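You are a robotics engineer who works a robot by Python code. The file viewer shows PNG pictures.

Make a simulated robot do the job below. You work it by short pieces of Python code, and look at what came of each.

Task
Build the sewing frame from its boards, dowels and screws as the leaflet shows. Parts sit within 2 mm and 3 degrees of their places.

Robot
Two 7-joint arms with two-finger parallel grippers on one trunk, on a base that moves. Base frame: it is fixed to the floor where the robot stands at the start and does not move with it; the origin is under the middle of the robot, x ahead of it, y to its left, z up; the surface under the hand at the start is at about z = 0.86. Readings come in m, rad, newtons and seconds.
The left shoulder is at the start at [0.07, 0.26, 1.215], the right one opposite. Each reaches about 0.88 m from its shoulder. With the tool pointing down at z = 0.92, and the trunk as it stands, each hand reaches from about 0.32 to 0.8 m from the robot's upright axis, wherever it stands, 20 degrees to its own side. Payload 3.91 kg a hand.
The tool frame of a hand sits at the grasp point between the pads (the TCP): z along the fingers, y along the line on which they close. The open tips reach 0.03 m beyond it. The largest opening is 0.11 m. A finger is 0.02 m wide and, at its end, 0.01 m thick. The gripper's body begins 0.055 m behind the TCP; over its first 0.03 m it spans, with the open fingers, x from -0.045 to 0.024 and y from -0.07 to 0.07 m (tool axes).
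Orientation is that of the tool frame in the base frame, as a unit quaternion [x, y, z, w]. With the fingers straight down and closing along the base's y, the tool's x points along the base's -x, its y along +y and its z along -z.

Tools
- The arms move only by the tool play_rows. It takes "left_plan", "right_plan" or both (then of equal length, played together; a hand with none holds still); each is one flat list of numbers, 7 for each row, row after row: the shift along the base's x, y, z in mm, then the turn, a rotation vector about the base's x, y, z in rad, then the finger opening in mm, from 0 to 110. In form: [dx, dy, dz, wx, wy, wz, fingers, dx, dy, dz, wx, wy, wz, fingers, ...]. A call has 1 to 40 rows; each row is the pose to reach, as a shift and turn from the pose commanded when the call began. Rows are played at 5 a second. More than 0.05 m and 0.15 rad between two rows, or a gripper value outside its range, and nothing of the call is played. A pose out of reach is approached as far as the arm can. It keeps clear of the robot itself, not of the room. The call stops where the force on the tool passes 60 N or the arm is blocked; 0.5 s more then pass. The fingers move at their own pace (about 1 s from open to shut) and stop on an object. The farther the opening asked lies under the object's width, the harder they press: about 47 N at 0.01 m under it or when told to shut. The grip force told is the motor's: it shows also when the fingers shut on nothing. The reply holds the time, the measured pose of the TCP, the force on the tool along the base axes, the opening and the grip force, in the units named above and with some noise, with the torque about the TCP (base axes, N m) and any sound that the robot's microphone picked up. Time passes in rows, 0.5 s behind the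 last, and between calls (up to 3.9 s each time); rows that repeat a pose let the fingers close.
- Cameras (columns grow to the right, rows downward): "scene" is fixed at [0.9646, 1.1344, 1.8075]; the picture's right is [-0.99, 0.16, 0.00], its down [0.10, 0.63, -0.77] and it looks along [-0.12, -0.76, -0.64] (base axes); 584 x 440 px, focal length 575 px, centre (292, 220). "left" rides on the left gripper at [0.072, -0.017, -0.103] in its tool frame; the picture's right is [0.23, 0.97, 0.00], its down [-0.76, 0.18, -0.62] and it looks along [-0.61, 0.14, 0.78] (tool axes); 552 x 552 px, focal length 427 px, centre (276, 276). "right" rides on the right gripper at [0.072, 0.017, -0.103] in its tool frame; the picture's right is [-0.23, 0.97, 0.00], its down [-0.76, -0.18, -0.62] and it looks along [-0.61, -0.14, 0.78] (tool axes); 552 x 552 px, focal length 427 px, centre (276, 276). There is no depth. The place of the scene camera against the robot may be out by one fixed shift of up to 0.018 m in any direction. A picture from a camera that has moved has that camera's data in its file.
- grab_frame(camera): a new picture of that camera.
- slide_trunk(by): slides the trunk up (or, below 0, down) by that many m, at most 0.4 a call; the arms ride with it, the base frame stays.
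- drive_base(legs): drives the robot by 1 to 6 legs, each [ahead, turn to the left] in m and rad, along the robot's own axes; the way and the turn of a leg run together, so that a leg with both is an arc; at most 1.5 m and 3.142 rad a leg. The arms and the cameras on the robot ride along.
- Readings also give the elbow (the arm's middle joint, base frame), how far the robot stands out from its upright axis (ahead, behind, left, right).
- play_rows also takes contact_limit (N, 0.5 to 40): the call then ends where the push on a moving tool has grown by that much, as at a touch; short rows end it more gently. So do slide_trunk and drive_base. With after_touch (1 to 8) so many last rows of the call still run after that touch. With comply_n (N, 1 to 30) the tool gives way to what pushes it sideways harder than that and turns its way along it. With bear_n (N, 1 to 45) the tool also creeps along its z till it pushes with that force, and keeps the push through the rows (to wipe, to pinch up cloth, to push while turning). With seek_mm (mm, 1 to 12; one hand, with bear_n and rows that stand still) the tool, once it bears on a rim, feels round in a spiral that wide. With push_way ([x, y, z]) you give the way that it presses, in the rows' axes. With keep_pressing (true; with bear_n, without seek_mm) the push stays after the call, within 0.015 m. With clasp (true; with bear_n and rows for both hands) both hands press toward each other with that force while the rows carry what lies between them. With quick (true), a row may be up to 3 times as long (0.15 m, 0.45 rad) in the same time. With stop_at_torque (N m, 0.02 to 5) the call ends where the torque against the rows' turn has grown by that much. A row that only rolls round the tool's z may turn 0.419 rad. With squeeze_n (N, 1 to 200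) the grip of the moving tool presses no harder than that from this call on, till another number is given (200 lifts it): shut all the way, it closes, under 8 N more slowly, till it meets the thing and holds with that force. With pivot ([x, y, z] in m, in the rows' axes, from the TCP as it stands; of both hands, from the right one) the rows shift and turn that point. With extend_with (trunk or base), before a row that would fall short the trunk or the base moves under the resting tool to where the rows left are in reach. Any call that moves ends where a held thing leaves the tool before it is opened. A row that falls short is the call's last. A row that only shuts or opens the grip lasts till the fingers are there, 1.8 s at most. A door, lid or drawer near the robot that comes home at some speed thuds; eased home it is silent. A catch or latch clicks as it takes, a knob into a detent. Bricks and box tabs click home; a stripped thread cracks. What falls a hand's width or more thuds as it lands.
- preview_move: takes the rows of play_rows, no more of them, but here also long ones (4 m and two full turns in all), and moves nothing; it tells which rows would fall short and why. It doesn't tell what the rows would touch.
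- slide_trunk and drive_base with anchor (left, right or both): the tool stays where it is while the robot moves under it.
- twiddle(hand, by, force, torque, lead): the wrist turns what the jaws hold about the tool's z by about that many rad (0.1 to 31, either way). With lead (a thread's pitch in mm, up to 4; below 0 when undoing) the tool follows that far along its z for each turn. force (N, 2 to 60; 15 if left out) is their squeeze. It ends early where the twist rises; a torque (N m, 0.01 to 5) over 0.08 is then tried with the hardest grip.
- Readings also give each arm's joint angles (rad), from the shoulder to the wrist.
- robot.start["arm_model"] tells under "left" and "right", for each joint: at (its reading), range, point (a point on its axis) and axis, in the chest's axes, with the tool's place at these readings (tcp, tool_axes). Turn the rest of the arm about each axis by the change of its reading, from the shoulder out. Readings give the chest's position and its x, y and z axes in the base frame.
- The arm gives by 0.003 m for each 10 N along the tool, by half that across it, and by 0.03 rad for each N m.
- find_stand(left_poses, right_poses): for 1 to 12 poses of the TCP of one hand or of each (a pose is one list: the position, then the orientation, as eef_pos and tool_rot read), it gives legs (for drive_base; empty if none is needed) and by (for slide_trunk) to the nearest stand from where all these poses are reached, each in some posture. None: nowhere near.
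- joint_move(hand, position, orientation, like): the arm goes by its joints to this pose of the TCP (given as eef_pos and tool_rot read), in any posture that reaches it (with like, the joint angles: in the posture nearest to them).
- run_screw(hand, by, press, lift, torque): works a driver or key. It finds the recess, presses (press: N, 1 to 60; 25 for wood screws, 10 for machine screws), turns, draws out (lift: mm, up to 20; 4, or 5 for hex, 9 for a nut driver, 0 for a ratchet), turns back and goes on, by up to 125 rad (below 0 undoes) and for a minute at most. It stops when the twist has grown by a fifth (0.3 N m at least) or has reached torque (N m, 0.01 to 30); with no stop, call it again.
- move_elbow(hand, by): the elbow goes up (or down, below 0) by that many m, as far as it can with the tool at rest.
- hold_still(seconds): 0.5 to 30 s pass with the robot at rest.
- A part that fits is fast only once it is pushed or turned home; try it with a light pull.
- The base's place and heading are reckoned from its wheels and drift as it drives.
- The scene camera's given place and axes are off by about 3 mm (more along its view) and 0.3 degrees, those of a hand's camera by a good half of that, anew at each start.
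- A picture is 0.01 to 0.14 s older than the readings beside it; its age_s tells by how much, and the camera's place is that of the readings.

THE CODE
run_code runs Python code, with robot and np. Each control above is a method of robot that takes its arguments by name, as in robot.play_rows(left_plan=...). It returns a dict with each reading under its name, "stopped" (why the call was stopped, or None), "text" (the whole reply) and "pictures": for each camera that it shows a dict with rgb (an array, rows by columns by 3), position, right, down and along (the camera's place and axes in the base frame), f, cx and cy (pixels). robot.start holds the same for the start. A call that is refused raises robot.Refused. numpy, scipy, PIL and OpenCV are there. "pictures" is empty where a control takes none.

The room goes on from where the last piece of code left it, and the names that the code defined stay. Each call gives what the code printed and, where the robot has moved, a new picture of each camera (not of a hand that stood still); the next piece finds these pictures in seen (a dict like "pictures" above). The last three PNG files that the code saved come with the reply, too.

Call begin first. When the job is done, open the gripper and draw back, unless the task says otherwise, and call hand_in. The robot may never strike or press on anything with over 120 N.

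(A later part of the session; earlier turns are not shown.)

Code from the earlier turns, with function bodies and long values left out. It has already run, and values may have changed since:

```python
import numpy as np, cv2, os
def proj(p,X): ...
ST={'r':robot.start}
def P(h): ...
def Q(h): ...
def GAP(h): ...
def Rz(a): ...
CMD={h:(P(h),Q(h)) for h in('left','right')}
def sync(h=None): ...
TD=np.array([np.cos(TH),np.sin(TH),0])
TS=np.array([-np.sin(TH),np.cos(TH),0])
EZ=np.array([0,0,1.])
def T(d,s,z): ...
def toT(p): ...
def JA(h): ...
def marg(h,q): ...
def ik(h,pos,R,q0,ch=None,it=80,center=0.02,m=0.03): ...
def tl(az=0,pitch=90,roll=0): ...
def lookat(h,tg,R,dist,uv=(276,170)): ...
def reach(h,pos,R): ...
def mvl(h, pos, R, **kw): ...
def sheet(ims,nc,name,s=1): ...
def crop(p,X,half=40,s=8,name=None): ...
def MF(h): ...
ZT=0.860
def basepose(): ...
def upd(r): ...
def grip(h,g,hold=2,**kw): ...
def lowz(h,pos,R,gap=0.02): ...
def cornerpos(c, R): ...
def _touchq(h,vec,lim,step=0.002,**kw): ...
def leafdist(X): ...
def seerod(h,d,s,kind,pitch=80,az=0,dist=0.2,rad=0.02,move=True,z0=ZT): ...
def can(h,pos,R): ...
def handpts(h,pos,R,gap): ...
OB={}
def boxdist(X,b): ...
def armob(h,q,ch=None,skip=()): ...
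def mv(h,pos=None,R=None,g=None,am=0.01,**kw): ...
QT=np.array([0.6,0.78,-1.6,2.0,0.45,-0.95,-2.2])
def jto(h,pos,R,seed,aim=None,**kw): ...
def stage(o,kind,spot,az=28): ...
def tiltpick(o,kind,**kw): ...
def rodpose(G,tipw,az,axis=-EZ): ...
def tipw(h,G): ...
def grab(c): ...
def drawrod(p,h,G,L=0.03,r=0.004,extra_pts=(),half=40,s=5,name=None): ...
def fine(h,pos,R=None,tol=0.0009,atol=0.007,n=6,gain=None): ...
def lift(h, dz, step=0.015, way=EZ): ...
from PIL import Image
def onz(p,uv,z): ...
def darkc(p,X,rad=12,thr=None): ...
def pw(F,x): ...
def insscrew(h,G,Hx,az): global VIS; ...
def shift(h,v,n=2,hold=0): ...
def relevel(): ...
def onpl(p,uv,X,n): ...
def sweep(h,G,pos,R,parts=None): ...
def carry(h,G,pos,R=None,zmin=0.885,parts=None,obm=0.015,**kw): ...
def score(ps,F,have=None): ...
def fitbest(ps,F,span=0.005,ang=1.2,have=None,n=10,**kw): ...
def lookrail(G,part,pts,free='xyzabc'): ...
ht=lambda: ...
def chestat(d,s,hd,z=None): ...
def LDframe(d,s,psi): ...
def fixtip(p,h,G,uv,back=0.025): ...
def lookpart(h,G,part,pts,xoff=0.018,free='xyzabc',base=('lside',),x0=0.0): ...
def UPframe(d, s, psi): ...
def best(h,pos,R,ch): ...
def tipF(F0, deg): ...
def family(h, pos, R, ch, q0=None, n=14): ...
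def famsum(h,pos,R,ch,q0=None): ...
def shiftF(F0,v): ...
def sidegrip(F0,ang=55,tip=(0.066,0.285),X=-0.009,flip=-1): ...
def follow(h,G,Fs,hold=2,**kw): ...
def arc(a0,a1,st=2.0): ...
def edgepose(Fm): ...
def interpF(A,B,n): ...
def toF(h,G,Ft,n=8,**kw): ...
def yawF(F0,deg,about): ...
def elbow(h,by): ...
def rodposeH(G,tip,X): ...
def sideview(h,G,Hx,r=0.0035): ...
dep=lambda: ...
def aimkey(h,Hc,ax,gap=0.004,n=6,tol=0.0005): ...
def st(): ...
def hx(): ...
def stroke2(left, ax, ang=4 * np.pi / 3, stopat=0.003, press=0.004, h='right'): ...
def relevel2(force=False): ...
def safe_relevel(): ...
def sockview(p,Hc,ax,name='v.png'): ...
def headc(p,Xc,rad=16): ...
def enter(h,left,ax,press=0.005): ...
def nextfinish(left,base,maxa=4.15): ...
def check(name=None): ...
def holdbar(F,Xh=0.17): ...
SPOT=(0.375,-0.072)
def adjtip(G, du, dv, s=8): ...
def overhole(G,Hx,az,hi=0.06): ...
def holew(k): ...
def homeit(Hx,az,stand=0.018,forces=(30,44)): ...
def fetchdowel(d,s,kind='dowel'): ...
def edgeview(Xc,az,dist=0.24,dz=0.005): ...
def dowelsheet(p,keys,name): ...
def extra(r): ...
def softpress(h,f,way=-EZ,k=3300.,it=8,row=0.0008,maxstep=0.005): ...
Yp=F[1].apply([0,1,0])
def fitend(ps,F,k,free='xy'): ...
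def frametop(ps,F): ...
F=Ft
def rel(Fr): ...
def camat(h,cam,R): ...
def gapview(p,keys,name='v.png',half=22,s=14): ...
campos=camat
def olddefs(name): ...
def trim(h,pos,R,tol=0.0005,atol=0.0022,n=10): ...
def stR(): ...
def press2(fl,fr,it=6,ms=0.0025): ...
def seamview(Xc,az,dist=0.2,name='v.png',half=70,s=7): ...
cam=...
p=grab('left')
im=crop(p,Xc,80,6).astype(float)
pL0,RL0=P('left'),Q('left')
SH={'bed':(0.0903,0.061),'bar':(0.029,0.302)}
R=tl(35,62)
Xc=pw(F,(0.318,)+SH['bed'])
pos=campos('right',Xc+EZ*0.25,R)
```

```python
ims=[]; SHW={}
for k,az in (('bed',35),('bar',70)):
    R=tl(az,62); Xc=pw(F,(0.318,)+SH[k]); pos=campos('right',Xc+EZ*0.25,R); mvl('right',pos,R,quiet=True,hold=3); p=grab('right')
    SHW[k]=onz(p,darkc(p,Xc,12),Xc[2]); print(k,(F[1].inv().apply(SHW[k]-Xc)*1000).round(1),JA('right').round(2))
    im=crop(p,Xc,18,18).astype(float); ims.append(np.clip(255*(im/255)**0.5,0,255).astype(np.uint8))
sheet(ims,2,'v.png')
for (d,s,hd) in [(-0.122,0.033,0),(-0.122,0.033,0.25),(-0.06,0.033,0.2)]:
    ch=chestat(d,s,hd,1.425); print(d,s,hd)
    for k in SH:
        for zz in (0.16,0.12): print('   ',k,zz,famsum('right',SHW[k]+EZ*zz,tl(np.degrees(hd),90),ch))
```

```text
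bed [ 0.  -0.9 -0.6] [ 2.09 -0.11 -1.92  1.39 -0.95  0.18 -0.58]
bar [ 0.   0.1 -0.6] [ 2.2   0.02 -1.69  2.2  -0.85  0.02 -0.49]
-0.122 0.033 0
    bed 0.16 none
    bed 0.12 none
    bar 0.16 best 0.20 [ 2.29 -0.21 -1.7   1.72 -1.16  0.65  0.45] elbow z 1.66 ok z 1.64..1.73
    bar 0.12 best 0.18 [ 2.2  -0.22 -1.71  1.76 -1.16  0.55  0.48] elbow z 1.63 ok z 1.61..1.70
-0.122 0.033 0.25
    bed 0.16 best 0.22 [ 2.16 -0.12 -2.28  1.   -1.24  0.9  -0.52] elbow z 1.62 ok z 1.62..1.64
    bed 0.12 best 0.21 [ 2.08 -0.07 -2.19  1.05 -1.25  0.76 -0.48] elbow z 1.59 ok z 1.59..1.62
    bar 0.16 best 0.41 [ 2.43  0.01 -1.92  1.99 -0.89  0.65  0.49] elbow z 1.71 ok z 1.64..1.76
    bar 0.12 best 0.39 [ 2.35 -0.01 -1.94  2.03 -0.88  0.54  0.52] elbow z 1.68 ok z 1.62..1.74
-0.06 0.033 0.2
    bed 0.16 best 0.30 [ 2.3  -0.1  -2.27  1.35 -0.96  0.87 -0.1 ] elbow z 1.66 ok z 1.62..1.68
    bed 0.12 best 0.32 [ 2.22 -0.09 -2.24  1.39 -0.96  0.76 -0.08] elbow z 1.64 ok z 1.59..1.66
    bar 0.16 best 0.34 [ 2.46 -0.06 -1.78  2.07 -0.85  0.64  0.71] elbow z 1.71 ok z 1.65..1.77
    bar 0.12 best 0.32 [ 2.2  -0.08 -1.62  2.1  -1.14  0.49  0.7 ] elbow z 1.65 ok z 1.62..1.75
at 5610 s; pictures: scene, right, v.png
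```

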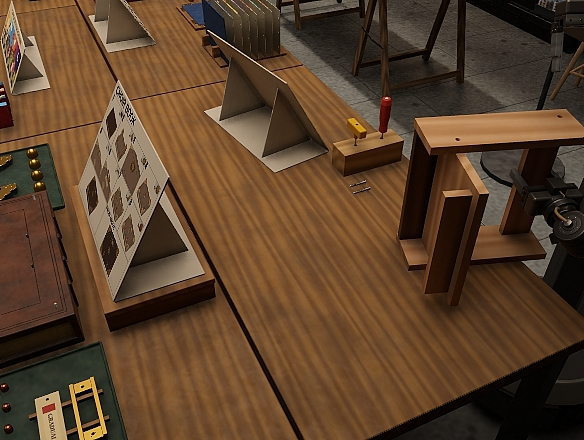

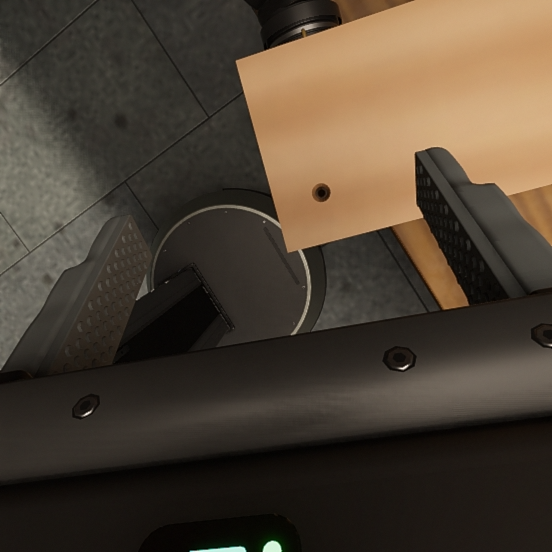

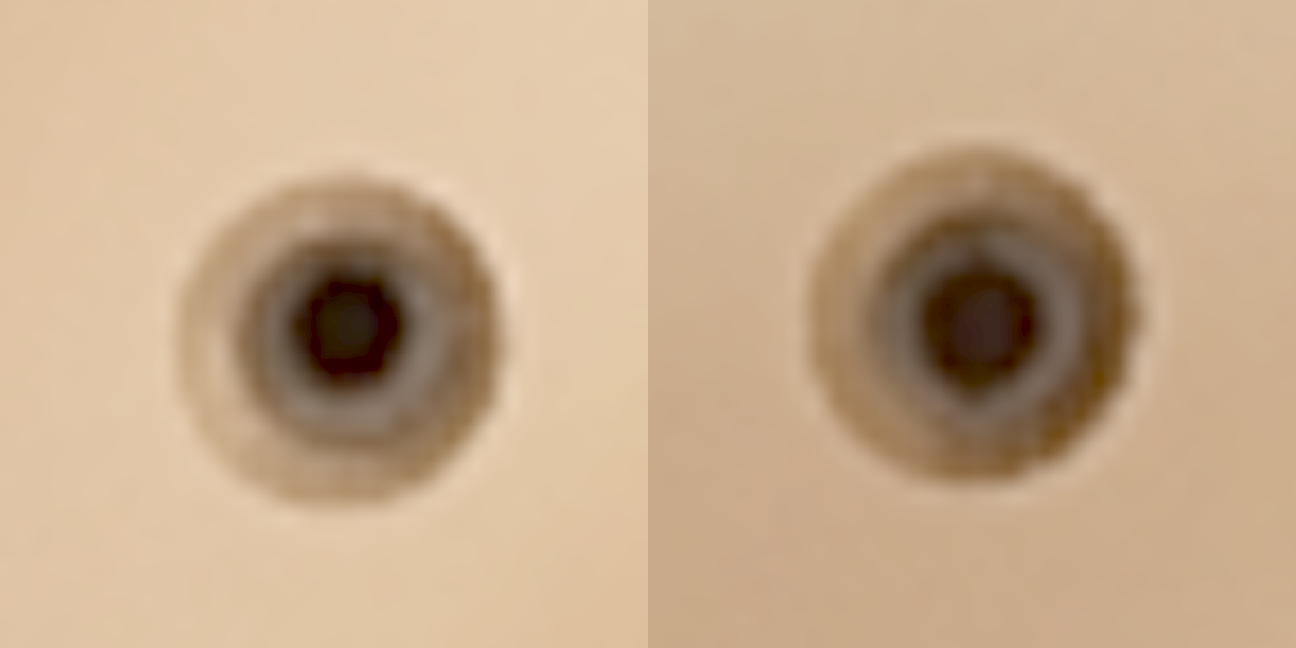

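```python
Gt=(np.array([0.019,0,0.0575]),np.array([0.648,0,0.762]))
for k,az in (('bed',-115),('bed',-130),('bar',-70)):
    p_,R_=rodpose(Gt,SHW[k],az); print(k,az,famsum('right',p_,R_,None))
mvl('right',T(0.38,-0.10,1.30),tl(10,75),quiet=True); mv('right',T(0.42,-0.14,1.08),tl(0,75),quiet=True)
o=seerod('right',0.515,-0.183,'screw',pitch=72,dist=0.24,rad=0.013,az=0); Image.fromarray(o['vis']).save('k.png')
R=tl(o['a'],90); pos=cornerpos(T(o['d'],o['s'],ZT),R); print(reach('right',pos,R),{k:round(float(boxdist(handpts('right',pos,R,0.022),b).min()),3) for k,b in OB.items() if k in('key','block','red')})
```

```text
bed -115 best 0.59 [ 1.74  0.19 -1.73  1.51 -0.77  0.02  1.81] elbow z 1.48 ok z 1.37..1.59
bed -130 best 0.55 [ 1.76  0.15 -1.73  1.6  -0.84 -0.2   2.13] elbow z 1.49 ok z 1.36..1.61
bar -70 best 0.49 [ 1.6   0.25 -1.47  2.02 -0.95  0.15  1.51] elbow z 1.43 ok z 1.35..1.63
Traceback (most recent call last):
  File "code49", line 20, in seerod
    if move: mvl(h,lookat(h,T(d,s,z0),R,dist,(276,150)),R,g=max(GR[h],90),hold=3,quiet=True)
             ~~~^^^^^^^^^^^^^^^^^^^^^^^^^^^^^^^^^^^^^^^^^^^^^^^^^^^^^^^^^^^^^^^^^^^^^^^^^^^^
  File "code20", line 8, in mvl
    for i in range(1,k+1): r=mv(h,p0+(np.array(pos)-p0)*i/k,Rot.from_rotvec(w*i/k)*R0,**kw)
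                             ~~^^^^^^^^^^^^^^^^^^^^^^^^^^^^^^^^^^^^^^^^^^^^^^^^^^^^^^^^^^^^
  File "code99", line 18, in mv
    return _mv_ob(h,pos,R,g,**kw)
  File "code69", line 30, in mv
    if dm<min(om,d0-0.002): raise Bad('hand near %s: %.3f'%(k,dm))
                            ^^^^^^^^^^^^^^^^^^^^^^^^^^^^^^^^^^^^^^
Bad: hand near key: 0.006
at 5614 s; pictures: scene, right
```

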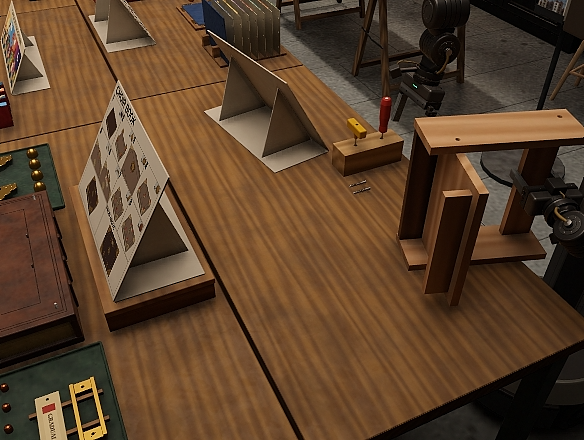

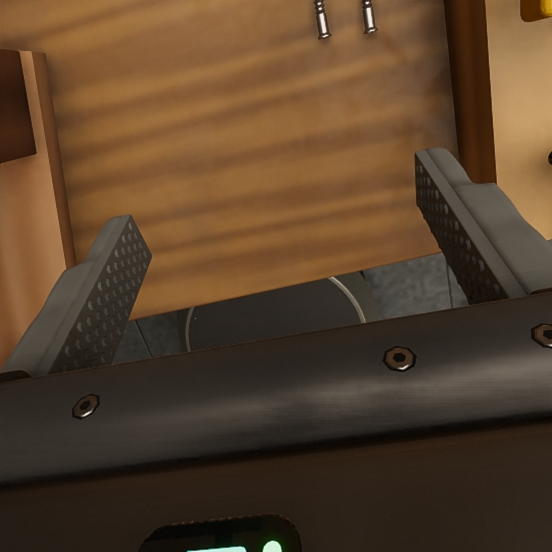

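```python
R=tl(0,72); mv('right',lookat('right',T(0.515,-0.15,ZT),R,0.24,(276,140)),R,quiet=True,hold=3,g=100)
o=seerod('right',0.515,-0.183,'screw',move=False,rad=0.012); o2=seerod('right',0.512,-0.213,'screw',move=False,rad=0.012); sheet([o['vis'],o2['vis']],2,'k.png')
for oo in (o,o2):
  for az in (oo['a'],oo['a']+90):
    R=tl(az,90); pos=cornerpos(T(oo['d'],oo['s'],ZT),R); print(az,reach('right',pos,R),{k:round(float(boxdist(handpts('right',pos,R,0.022 if az<45 else 0.066),b).min()),3) for k,b in OB.items() if k in('key','block','red')})
```

```text
{'d': 0.5143, 's': -0.1806, 'a': 0.0, 'score': 24.9, 'z': 0.86, 'w': (4.1, 2.4, 50.2)}
{'d': 0.5104, 's': -0.2114, 'a': 4.0, 'score': 23.0, 'z': 0.86, 'w': (3.9, 2.6, 50.8)}
0.0 True {'block': 0.03, 'red': 0.101, 'key': 0.017}
90.0 True {'block': 0.04, 'red': 0.096, 'key': 0.03}
4.0 True {'block': 0.015, 'red': 0.084, 'key': 0.0}
94.0 True {'block': 0.016, 'red': 0.07, 'key': 0.004}
at 5617 s; pictures: scene, right, k.png
```

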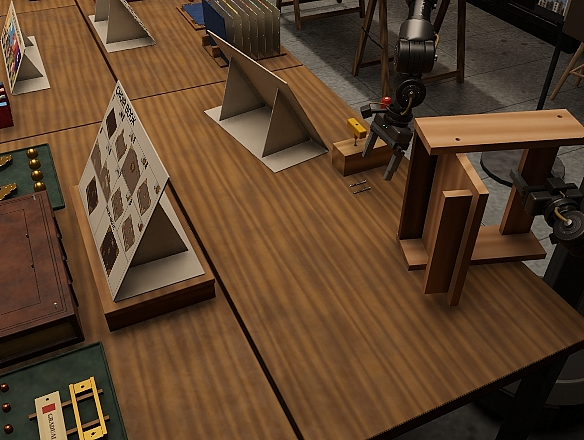

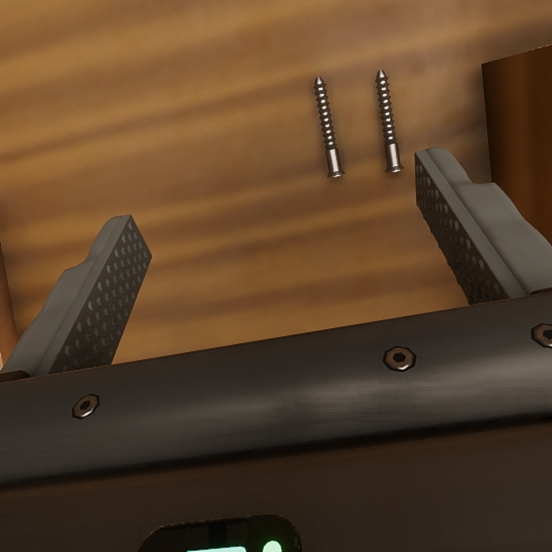

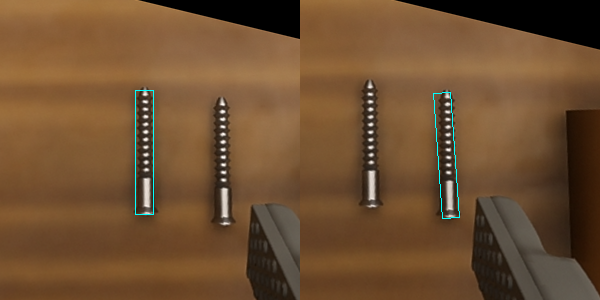

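```python
mv('right',T(0.505,-0.165,0.99),tl(0,88),quiet=True,g=22)
o=stage(o,'screw',SPOT); assert o['score']>18
Gr=tiltpick(o,'screw'); mv('right',CMD['right'][0]+T(0.0,-0.02,0.05),quiet=True)
p=grab('right'); drawrod(p,'right',Gr,r=0.0035,half=50,s=8,name='v.png')
```

```text
pick: err [-1.6 -0.1 -0.2] tip z 0.8598 gap 0.0054 0.0054
place: gap 0.0054 tip z 0.8606
{'d': 0.3741, 's': -0.0711, 'a': 27.0, 'score': 27.8, 'z': 0.86, 'w': (3.7, 2.4, 50.6)}
lateral -0.6 tip z 0.8605 0.8603 gap 0.0052 tip [17.2  0.  57.2] [0.641 0.    0.768]
at 5653 s; pictures: scene, right, left, v.png
```

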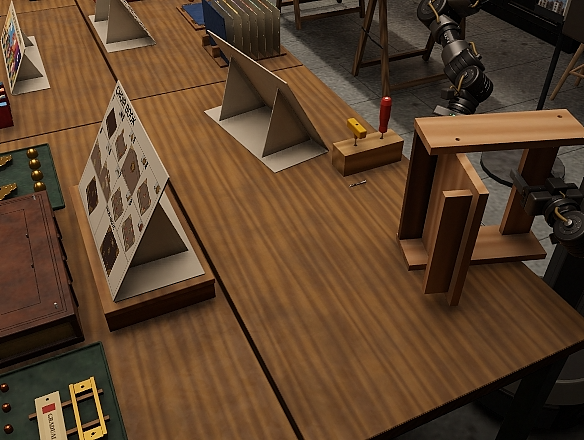

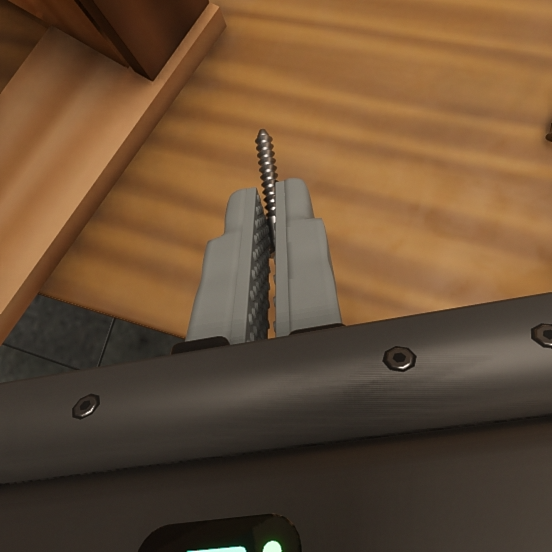

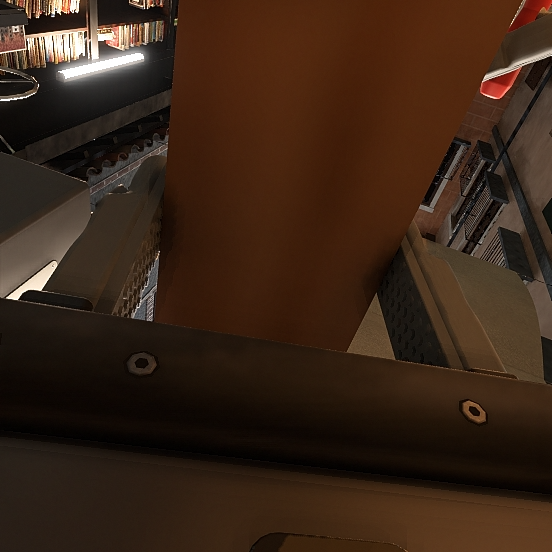

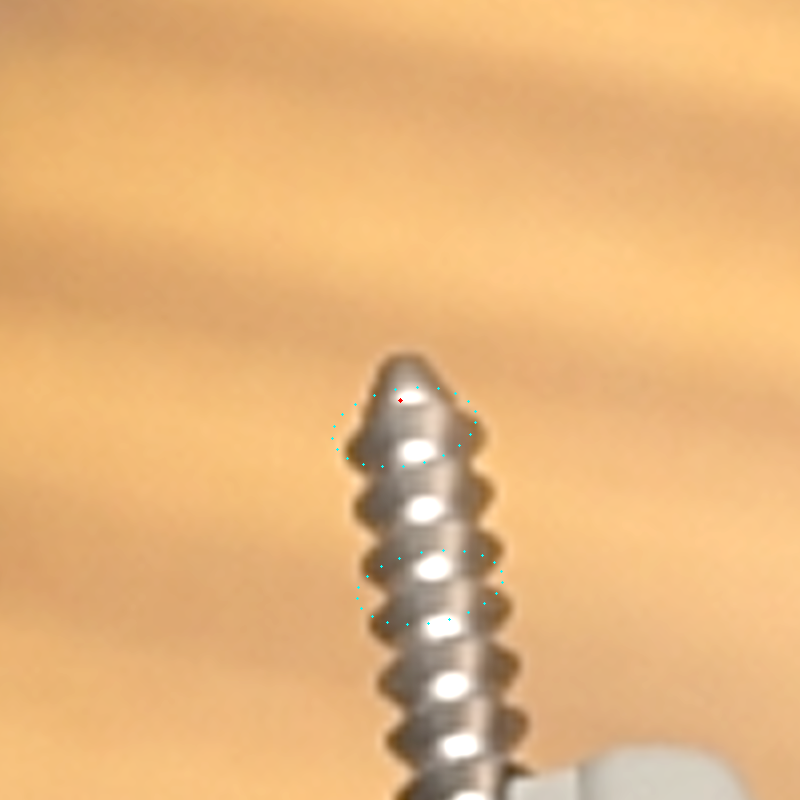

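```python
Gr=adjtip(Gr,4,-46); Gr=(Gr[0],np.array([0.641,Gr[1][1]*0.6,0.768]))
SKIP=('rside','bed','bar','rail'); Hx=SHW['bed']; overhole(Gr,Hx,-115)
pI,RI=rodpose(Gr,Hx,-115); mv('right',pI+EZ*0.007,RI,step=0.02,hold=3,quiet=True,om=0.003,skip=SKIP); fine('right',pI+EZ*0.007,RI,n=3)
p=grab('right'); t=p['tool'][0]+p['tool'][1].apply(Gr[0]); drawrod(p,'right',Gr,r=0.0035,half=40,s=10,extra_pts=[Hx,np.r_[t[:2],Hx[2]]],name='v.png'); print((toT(t-Hx)*1000).round(1))
```

```text
tip [17.2  0.  57.2] -> [18.7  0.5 59. ]
[ 1.83  0.26 -1.65  1.58 -0.88  0.08  1.86]
[-0.1 -0.1  7.3]
at 5667 s; pictures: scene, right, v.png
```

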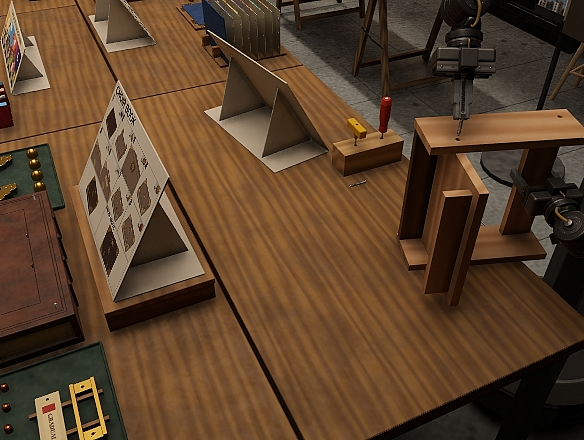

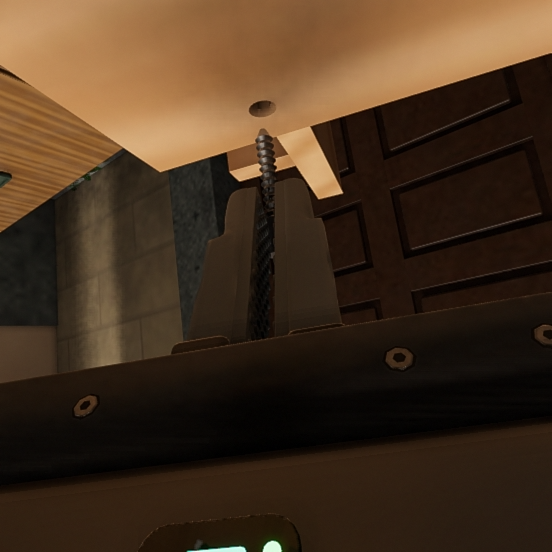

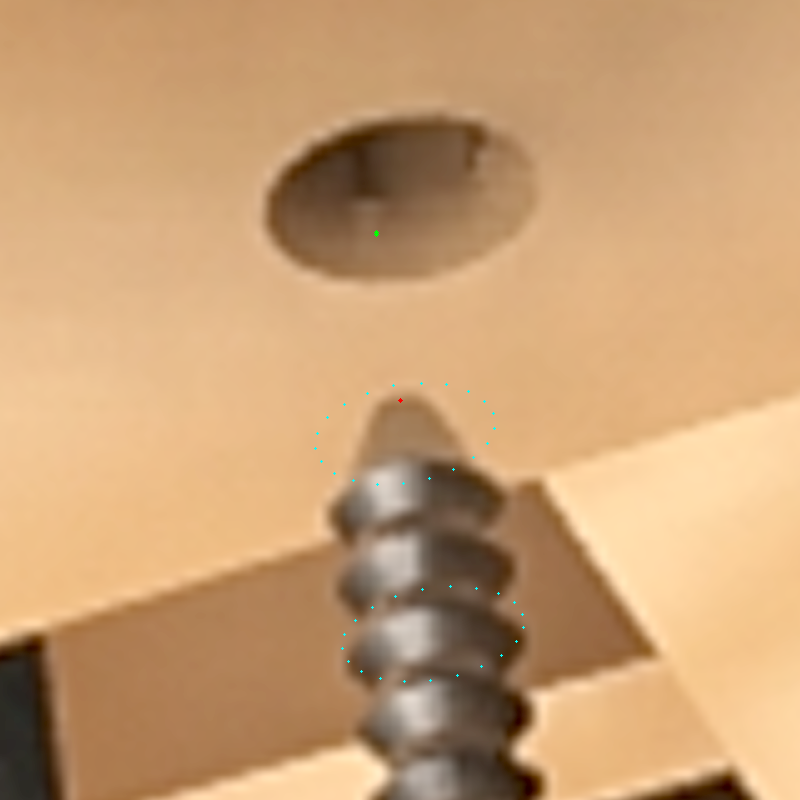

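```python
import inspect
p=grab('right')
t=p['tool'][0]+p['tool'][1].apply(Gr[0]); print(toT(t-Hx)*1000, toT(Hx), toT(P('right')), Q('right').apply(Gr[1]), Gr, SH)
im=drawrod(p,'right',Gr,r=0.0035,extra_pts=[Hx,np.r_[t[:2],Hx[2]]],half=40,s=10,name='a.png')
Image.fromarray(p['rgb']).save('b.png')
Image.fromarray(grab('scene')['rgb']).resize((1168,880)).save('c.png')
```

```text
[-0.0579 -0.1027  7.29  ] [0.4945 0.1215 1.196 ] [0.4837 0.1001 1.2604] [-0.0006  0.0023 -1.0005] (array([0.0187, 0.0005, 0.059 ]), array([0.641 , 0.0163, 0.768 ])) {'bed': (0.0903, 0.061), 'bar': (0.029, 0.302)}
at 5667 s; pictures: scene, a.png, b.png, c.png
```

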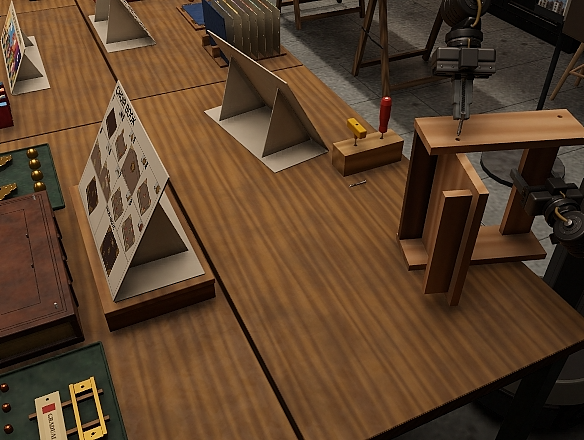

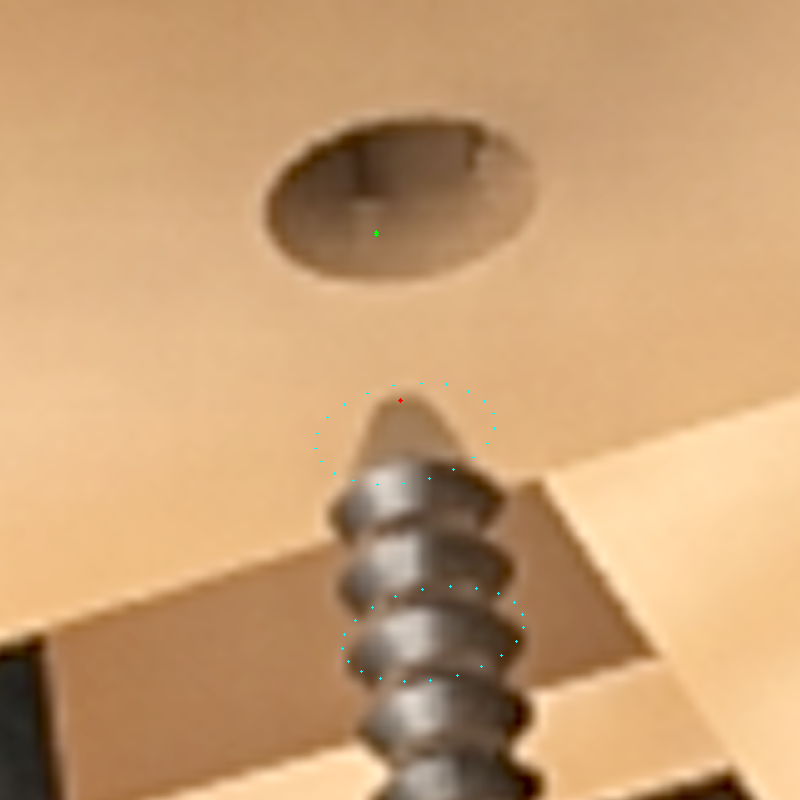

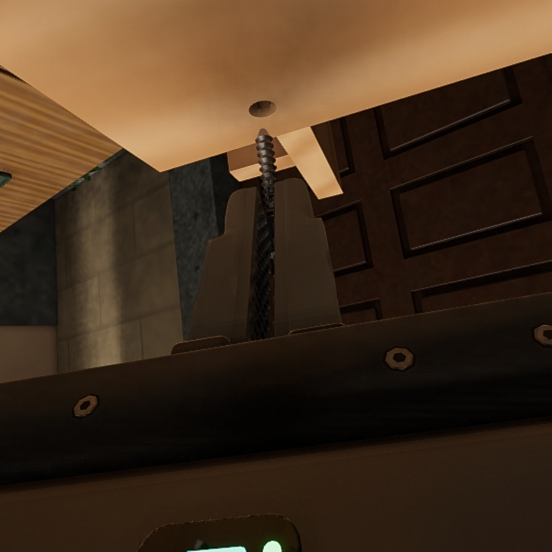

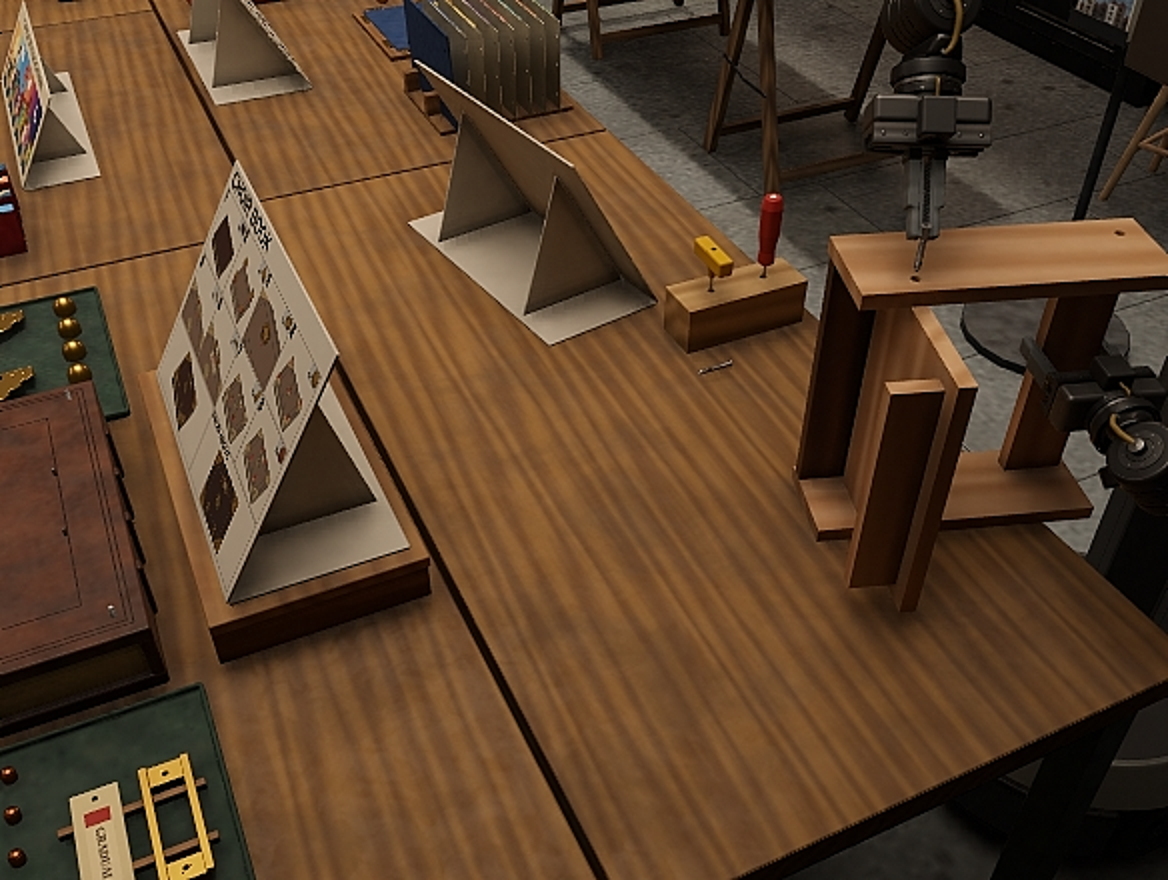

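```python
u0=proj(p,t)-40
Hm=onz(p,u0+np.array([402,199])/10,1.196); print((toT(Hm-Hx)*1000).round(1))
dv=Hx-p['position']; dv[2]=0; dv/=np.linalg.norm(dv); e=Hm-Hx; ea=dv*(e@dv); Hc=Hx+(e-ea)+0.5*ea; print((toT(Hc-Hx)*1000).round(1))
d=insscrew('right',Gr,Hc,-115); print(d,MF('right'),MF('left'))
```

```text
[-2.1 -1.1  0. ]
[-1.5 -0.2  0. ]
[(np.float64(3.2), 0.3), (np.float64(16.9), 1.4), (np.float64(21.0), 3.4), (np.float64(21.4), 6.4)] [  0.3   0.2 -21.4]
0.022504501943705568 [1.08 2.05 6.04] [2.35 0.14 0.74]
at 5680 s; pictures: scene, right, v.png
```

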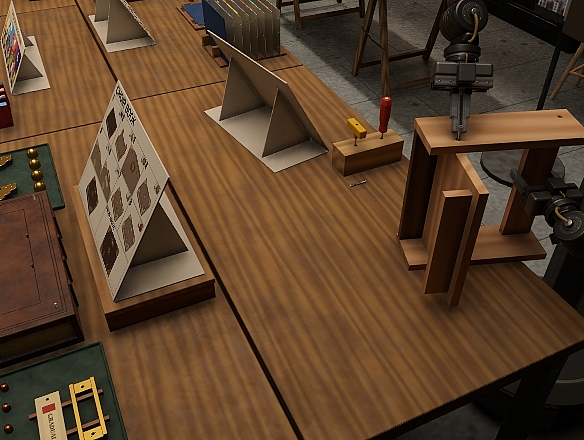

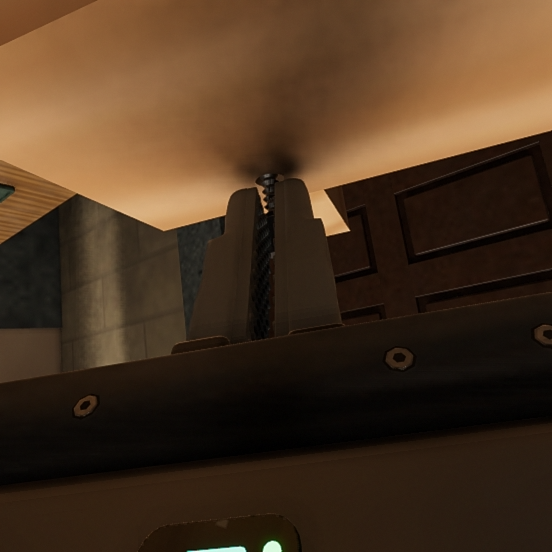

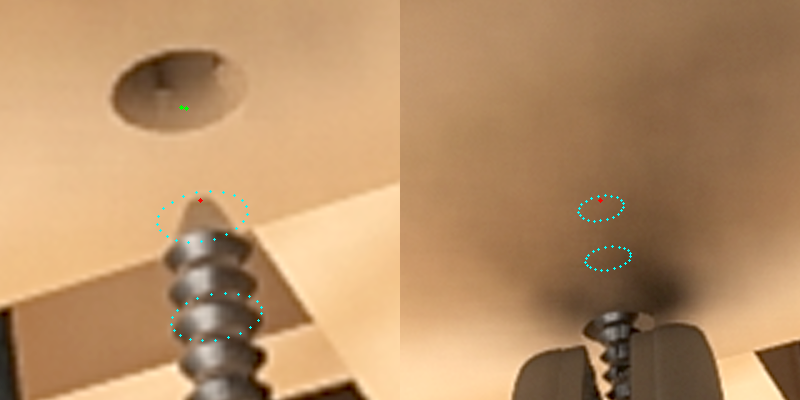

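```python
tb=tipw('right',Gr); SHW['bed']=np.r_[tb[:2],1.196]; print(toT(SHW['bed']))
shift('right',EZ*0.0007,hold=1)
for g in (12,24): grip('right',g,hold=2)
lift('right',0.05,step=0.012)
print(MF('right'))
print({k:(np.round(toT(v[0]),3),) for k,v in OB.items()}); print(OB['key'])
print(o2)
```

```text
[0.494  0.1217 1.196 ]
[-0.07  0.13 -0.45]
{'block': (array([ 0.429, -0.3  ,  0.895]),), 'red': (array([ 0.379, -0.302,  1.   ]),), 'key': (array([ 0.478, -0.298,  0.965]),), 'bed': (array([0.507, 0.168, 1.028]),), 'foot': (array([0.561, 0.229, 1.028]),), 'lside': (array([0.385, 0.119, 0.869]),), 'rail': (array([0.499, 0.045, 1.028]),), 'bar': (array([0.262, 0.126, 1.028]),), 'rside': (array([0.385, 0.119, 1.187]),)}
(array([ 0.5404, -0.1576,  0.965 ]), Rotation.from_matrix(array([[ 0.955 , -0.2965,  0.    ],
                            [ 0.2965,  0.955 ,  0.    ],
                            [ 0.    ,  0.    ,  1.    ]])), array([0.03 , 0.085, 0.07 ]))
{'d': np.float64(0.510399025620104), 's': np.float64(-0.21137209741050236), 'a': 4.0, 'score': 23.0, 'z': 0.86, 'w': (np.float64(3.9), np.float64(2.6), np.float64(50.8)), 'vis': array([[[153, 108,  58],
        [152, 107,  58],
        [151, 106,  57],
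        ...,
        [  0,   0,   0],
        [  0,   0,   0],
        [  0,   0,   0]],

       [[152, 107,  57],
        [151, 106,  57],
        [151, 106,  57],
        ...,
        [  0,   0,   0],
        [  0,   0,   0],
        [  0,   0,   0]],

       [[149, 105,  55],
        [150, 106,  55],
        [150, 106,  57],
        ...,
        [  0,   0,   0],
        [  0,   0,   0],
        [  0,   0,   0]],

       ...,

       [[112,  72,  38],
        [111,  72,  38],
        [110,  71,  37],
        ...,
        [108, 101,  89],
        [113, 104,  92],
        [109,  96,  83]],

       [[111,  72,  37],
        [110,  72,  37],
        [109,  72,  37],
        ...,
        [107,  99,  89],
        [109, 101,  89],
        [115, 104,  92]],

       [[111,  72,  37],
        [109,  72,  37],
        [109,  72,  37],
        ...,
        [106,  98,  88],
        [108, 100,  90],
        [114, 105,  93]]], shape=(300, 300, 3), dtype=uint8)}
at 5686 s; pictures: scene, right, left
```

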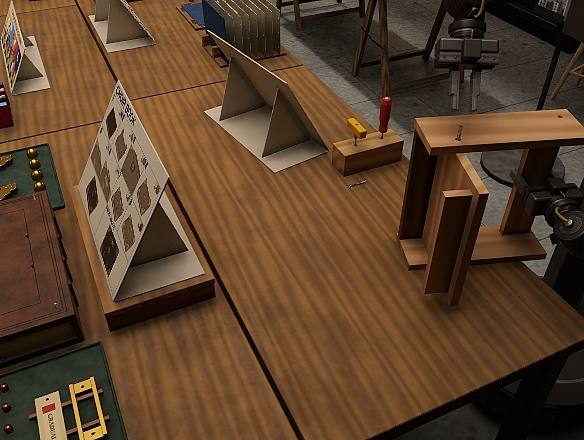

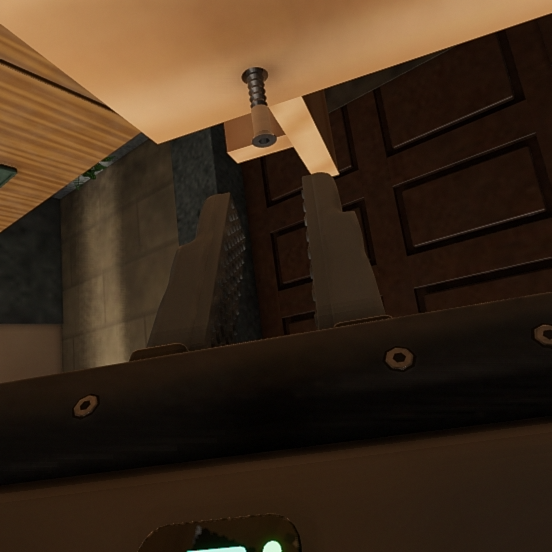

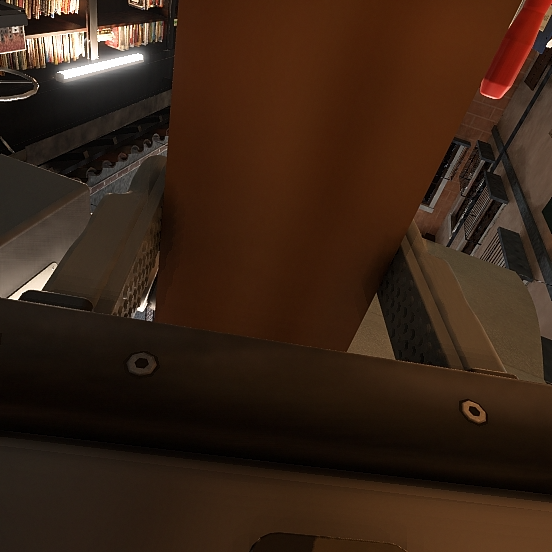

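```python
OB['s1']=(SHW['bed']+EZ*0.015,Rz(0),np.array([0.012,0.012,0.03]))
print(JA('right').round(2),QT)
```

```text
[ 1.76  0.19 -1.66  1.52 -0.86  0.01  1.83] [ 0.6   0.78 -1.6   2.    0.45 -0.95 -2.2 ]
at 5686 s; pictures: none, as the robot has not moved
```

```python
for pit in (90,96,102,110):
    R=tl(93,pit); pos=cornerpos(T(0.5104,-0.2114,ZT),R); X_=handpts('right',pos,R,0.066)
    print(pit,{k:round(float(boxdist(X_,b).min()),3) for k,b in OB.items() if boxdist(X_,b).min()<0.1},round(leafdist(X_).min(),3),famsum('right',pos,R,None))
R=tl(93,100); pos=cornerpos(T(0.5104,-0.2114,ZT),R)
for sd in ([0.6,0.78,-1.6,2.,0.45,-0.95,-2.2],[2.0,0.4,-1.95,1.9,-0.95,0.3,0.2],[1.0,0.6,-1.6,1.5,-0.3,-0.5,-1.5]):
    q,e=ik('right',pos,R,np.array(sd),it=100,center=0.005); print(q.round(2),e,armob('right',q))
R=tl(28,90); pos=cornerpos(T(*SPOT,ZT),R); print(famsum('right',pos,R,None))
for az in (28,-152,208-360+0):
    R=tl(az+180,90); print(az+180,famsum('right',pos,R,None))
```

```text
90 {'block': 0.016, 'red': 0.07, 'key': 0.003} 0.129 best 0.51 [ 0.82  0.11 -0.2   0.55 -0.8  -1.26  2.35] elbow z 1.18 ok z 1.14..1.25
96 {'block': 0.021, 'red': 0.07, 'key': 0.003} 0.128 best 0.51 [ 0.82  0.11 -0.3   0.58 -0.76 -1.3   2.39] elbow z 1.18 ok z 1.14..1.25
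102 {'block': 0.029, 'red': 0.075, 'key': 0.007} 0.138 best 0.50 [ 0.83  0.09 -0.43  0.58 -0.73 -1.32  2.45] elbow z 1.18 ok z 1.15..1.25
110 {'block': 0.032, 'red': 0.084, 'key': 0.02} 0.151 best 0.47 [ 0.85  0.06 -0.58  0.55 -0.65 -1.36  2.48] elbow z 1.19 ok z 1.15..1.25
[ 1.23 -0.03 -2.49  0.43 -0.9   0.45 -2.38] 4.607676535488495e-07 (0.058, 'key')
[ 1.24 -0.03 -2.51  0.45 -0.88  0.45 -2.36] 4.2094019157257946e-07 (0.058, 'key')
[ 1.23 -0.03 -2.49  0.43 -0.9   0.45 -2.38] 4.602667347954918e-07 (0.058, 'key')
best 0.48 [ 1.26  0.13 -2.06  1.28 -0.98 -0.15 -0.88] elbow z 1.29 ok z 1.07..1.34
208 best 0.47 [ 1.28  0.12 -2.1   1.29 -0.96 -0.13  2.28] elbow z 1.29 ok z 1.07..1.33
28 best 0.48 [ 1.26  0.13 -2.06  1.28 -0.98 -0.15 -0.88] elbow z 1.29 ok z 1.07..1.34
28 best 0.48 [ 1.26  0.13 -2.06  1.28 -0.98 -0.15 -0.88] elbow z 1.29 ok z 1.07..1.34
at 5686 s; pictures: none, as the robot has not moved
```

```python
mv('right',CMD['right'][0]+EZ*0.03-TS*0.05,quiet=True)
jto('right',T(0.38,-0.12,1.28),tl(-20,85),[2.0,0.4,-1.95,1.9,-0.95,0.3,0.2])
Re=tl(93,103); pe=cornerpos(T(0.5104,-0.2114+0.003,ZT),Re)
jto('right',T(0.42,-0.14,1.15),tl(30,90),[1.26,0.13,-2.06,1.28,-0.98,-0.15,-0.88])
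jto('right',pe+EZ*0.10+TS*0.02,Re,[1.23,-0.03,-2.49,0.43,-0.9,0.45,-2.38],aim=(pe,Re))
grip('right',68,hold=3); print(JA('right').round(2),can('right',pe,Re))
o2=seerod('right',0.5104,-0.2114,'screw',move=False,rad=0.01); Image.fromarray(o2['vis']).save('v.png')
```

```text
Traceback (most recent call last):
  File "code378", line 5, in <module>
    jto('right',pe+EZ*0.10+TS*0.02,Re,[1.23,-0.03,-2.49,0.43,-0.9,0.45,-2.38],aim=(pe,Re))
    ~~~^^^^^^^^^^^^^^^^^^^^^^^^^^^^^^^^^^^^^^^^^^^^^^^^^^^^^^^^^^^^^^^^^^^^^^^^^^^^^^^^^^^
  File "code103", line 5, in jto
    if aim is not None: q,e=ik(h,np.array(aim[0]),aim[1],q,it=100,center=0.005); assert e<0.002,('aim',e)
                                                                                        ^^^^^^^
AssertionError: ('aim', np.float64(0.005329452603149362))
at 5692 s; pictures: scene, right, left
```

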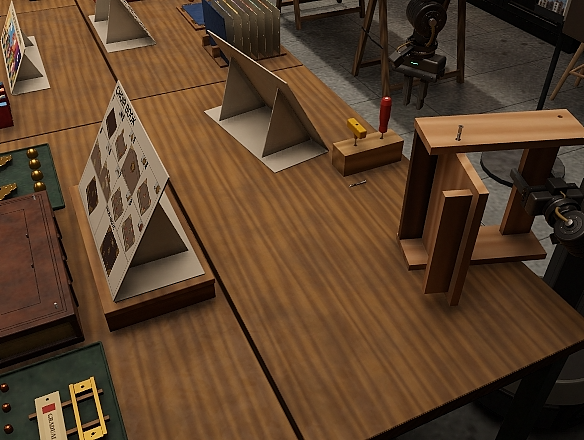

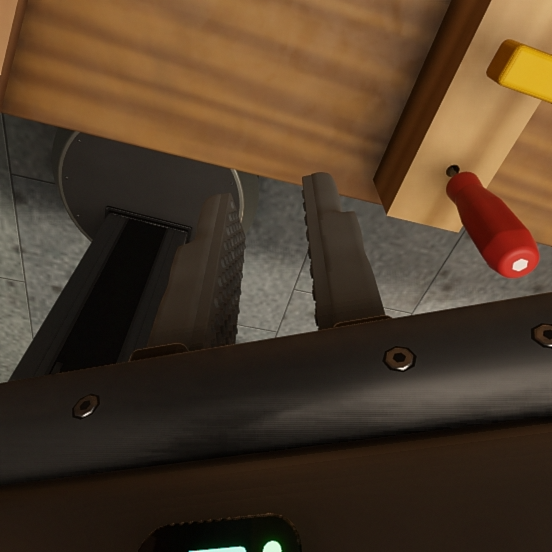

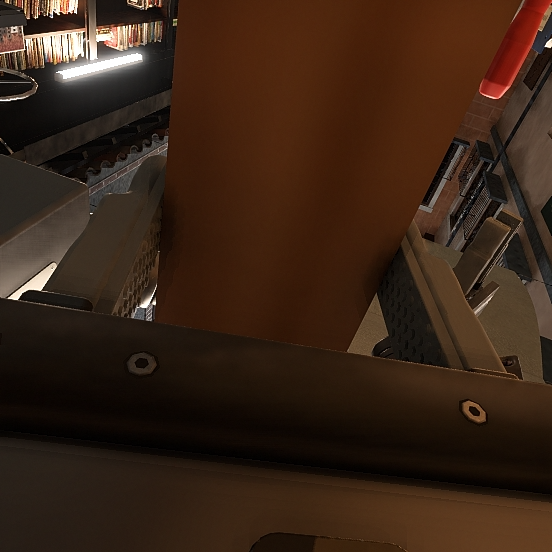

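```python
print(ST['r']['chest_position'] if 'chest_position' in ST['r'] else [k for k in ST['r'] if 'chest' in k]); print(JA('right').round(2),JA('left').round(2))
```

```text
['chest position', 'chest axes']
[ 1.83  0.34 -2.05  1.66 -1.16  0.22 -0.8 ] [ 1.01  0.73 -1.95  1.61  0.13  0.91  0.82]
at 5692 s; pictures: none, as the robot has not moved
```

```python
print(ST['r']['chest position'],basepose())
d0,s0,a0=basepose()
for z in (1.42,1.38,1.34,1.30):
    ch=chestat(d0,s0,a0,z)
    q,e=ik('right',pe,Re,np.array([1.23,0.1,-2.3,0.8,-0.9,0.3,-2.38]),ch=ch,it=100,center=0.005); print(z,q.round(2),round(e,4),round(marg('right',q),2),end=' | ')
    q,e=ik('left',P('left'),Q('left'),JA('left'),ch=ch,it=100,center=0.005); print(q.round(2),round(e,4),round(marg('left',q),2),armob('left',q,ch))
```

```text
[-0.1295, -0.0019, 1.4193] (np.float64(-0.12220149563276324), np.float64(0.03310278636483256), np.float64(-0.009016692563109718))
1.42 [ 1.16 -0.12 -2.54  0.24 -0.97  0.5  -2.45] 0.0056 0.03 | [ 0.94  0.75 -1.82  1.6  -0.02  0.92  0.74] 0.0 0.75 (0.126, 'rside')
1.38 [ 1.32  0.   -2.32  0.57 -1.06  0.27 -2.43] 0.0 0.24 | [ 1.    0.8  -1.8   1.72 -0.04  0.86  0.79] 0.0 0.77 (0.126, 'rside')
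1.34 [ 1.42  0.08 -2.24  0.76 -1.12  0.19 -2.39] 0.0 0.32 | [ 1.05  0.85 -1.77  1.83 -0.05  0.81  0.85] 0.0 0.68 (0.126, 'rside')
1.3 [ 1.52  0.11 -2.25  0.91 -1.14  0.21 -2.32] 0.0 0.31 | [ 1.11  0.89 -1.75  1.92 -0.06  0.77  0.92] 0.0 0.59 (0.126, 'rside')
at 5692 s; pictures: none, as the robot has not moved
```

```python
print(GAP('left'))
for g in (66,100): grip('left',g,hold=2)
mv('right',CMD['right'][0]+EZ*0.08,quiet=True)
r=upd(robot.slide_trunk(by=-0.08,anchor='left')); sync(); print(r['stopped'],ST['r']['chest position'],(toT(P('left')-pL0)*1000).round(1),MF('left'))
jto('right',pe+EZ*0.10+TS*0.02,Re,[1.42,0.08,-2.24,0.76,-1.12,0.19,-2.39],aim=(pe,Re))
grip('right',68,hold=3); print(JA('right').round(2),can('right',pe,Re))
o2=seerod('right',0.5104,-0.2114,'screw',move=False,rad=0.01); Image.fromarray(o2['vis']).save('v.png')
```

```text
0.0697
None [-0.1302, -0.0002, 1.34] [0.2 2.5 1.2] [0.  0.2 0.1]
[ 1.6   0.14 -2.11  1.   -1.3   0.16 -2.32] (True, 'every row is in reach')
{'d': 0.51, 's': -0.2122, 'a': 6.0, 'score': 22.7, 'z': 0.86, 'w': (3.1, 3.0, 50.8)}
at 5703 s; pictures: scene, right, left, v.png
```

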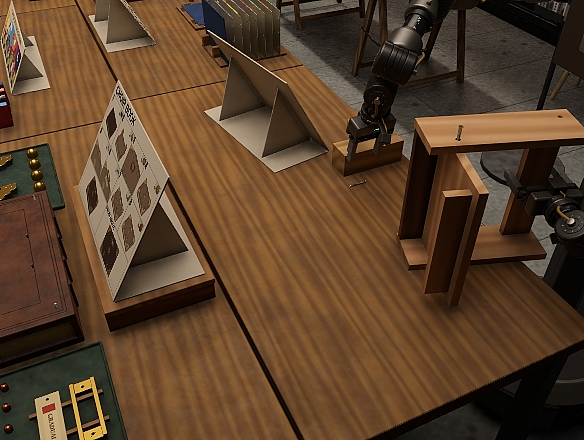

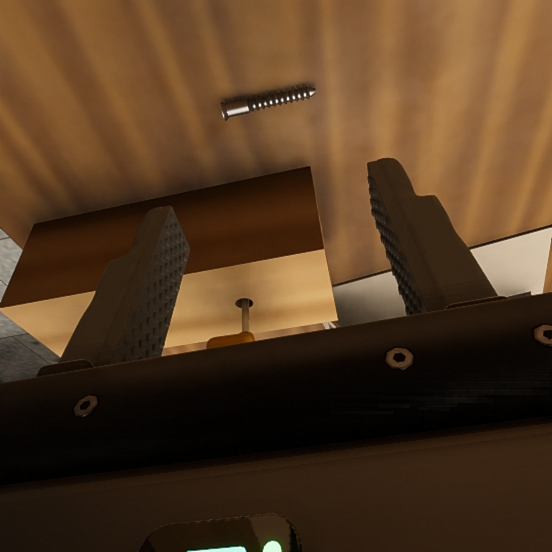

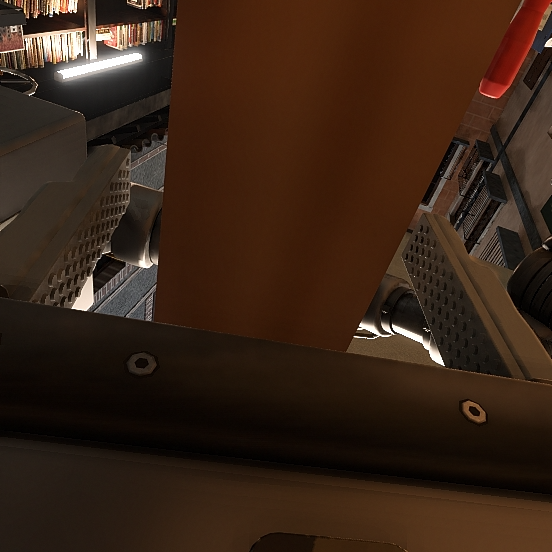

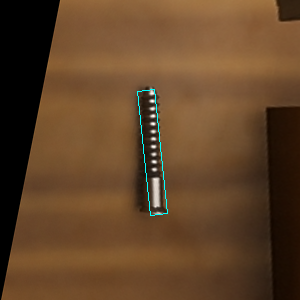

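```python
Re=tl(95,102); pe=cornerpos(T(0.5097,-0.2120+0.0045,ZT),Re)
mv('right',pe+EZ*0.06,Re,quiet=True,hold=2,om=0.003)
r=_touchq('right',[0,0,-0.05],3,step=0.004); assert not r['stopped']
print(fine('right',pe+EZ*0.01,Re,tol=0.001,n=4))
r=_touchq('right',[0,0,-0.014],2.5,step=0.0015); zc=lowz('right',P('right'),Q('right')); print(r['stopped'],zc,MF('right'))
assert zc<ZT+0.003
grip('right',58,hold=1); print(grip('right',44,hold=3),MF('right'))
```

```text
[-0.2 -0.2 -0.5]
stopped in row 8 (right hand): the force on the tool changed by as much as was asked; the commanded pose now lies on the row's line, as far along as the tool got 0.8605706238487499 [0.  1.3 0.1]
0.049 [-0.12 -0.11  0.8 ]
at 5715 s; pictures: scene, right
```

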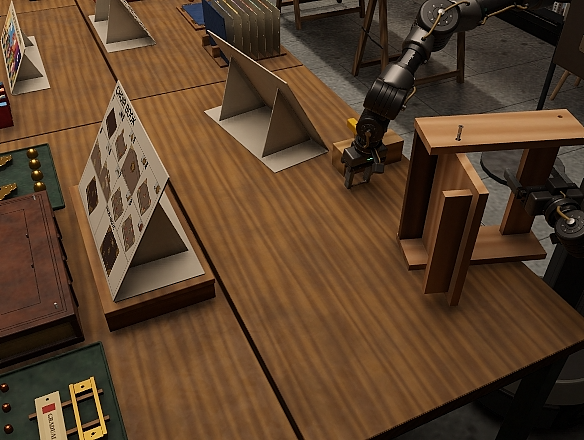

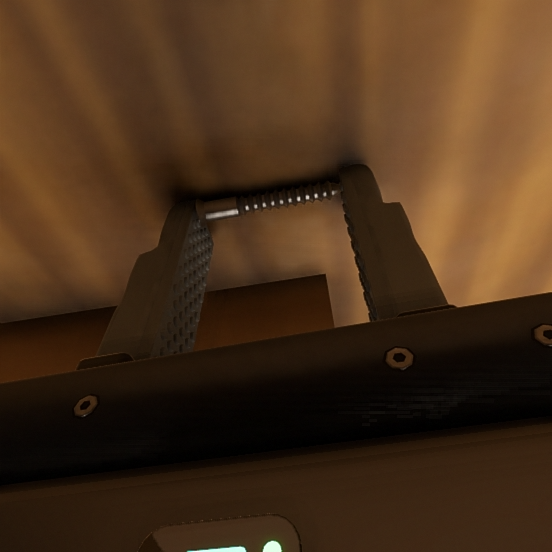

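```python
c0=P('right')+Q('right').apply([0.01,0,0.03])
def cpos(d,s,z,az,pit=102):
    R=tl(az,pit); return cornerpos(T(d,s,z),R),R
mv('right',*cpos(0.508,-0.203,ZT+0.008,95),quiet=True,hold=1,om=0.003,floor=0.862)
mv('right',*cpos(0.42,-0.12,ZT+0.012,95),quiet=True,hold=1,step=0.02,om=0.003,floor=0.862); print(GAP('right'))
for az in (35,-25,-85,-152):
    mv('right',*cpos(0.40,-0.11,ZT+0.012,az),quiet=True,hold=1,floor=0.862); print(az,GAP('right'),JA('right').round(2))
```

```text
0.049
35 0.049 [ 1.45  0.12 -2.07  1.24 -1.23  0.16 -1.04]
-25 0.049 [ 1.38  0.27 -1.86  1.29 -1.22  0.12 -0.11]
-85 0.049 [ 1.24  0.42 -1.61  1.47 -1.19 -0.16  0.89]
-152 0.049 [ 1.17  0.42 -1.54  1.6  -1.26 -0.48  2.14]
at 5728 s; pictures: scene, right
```

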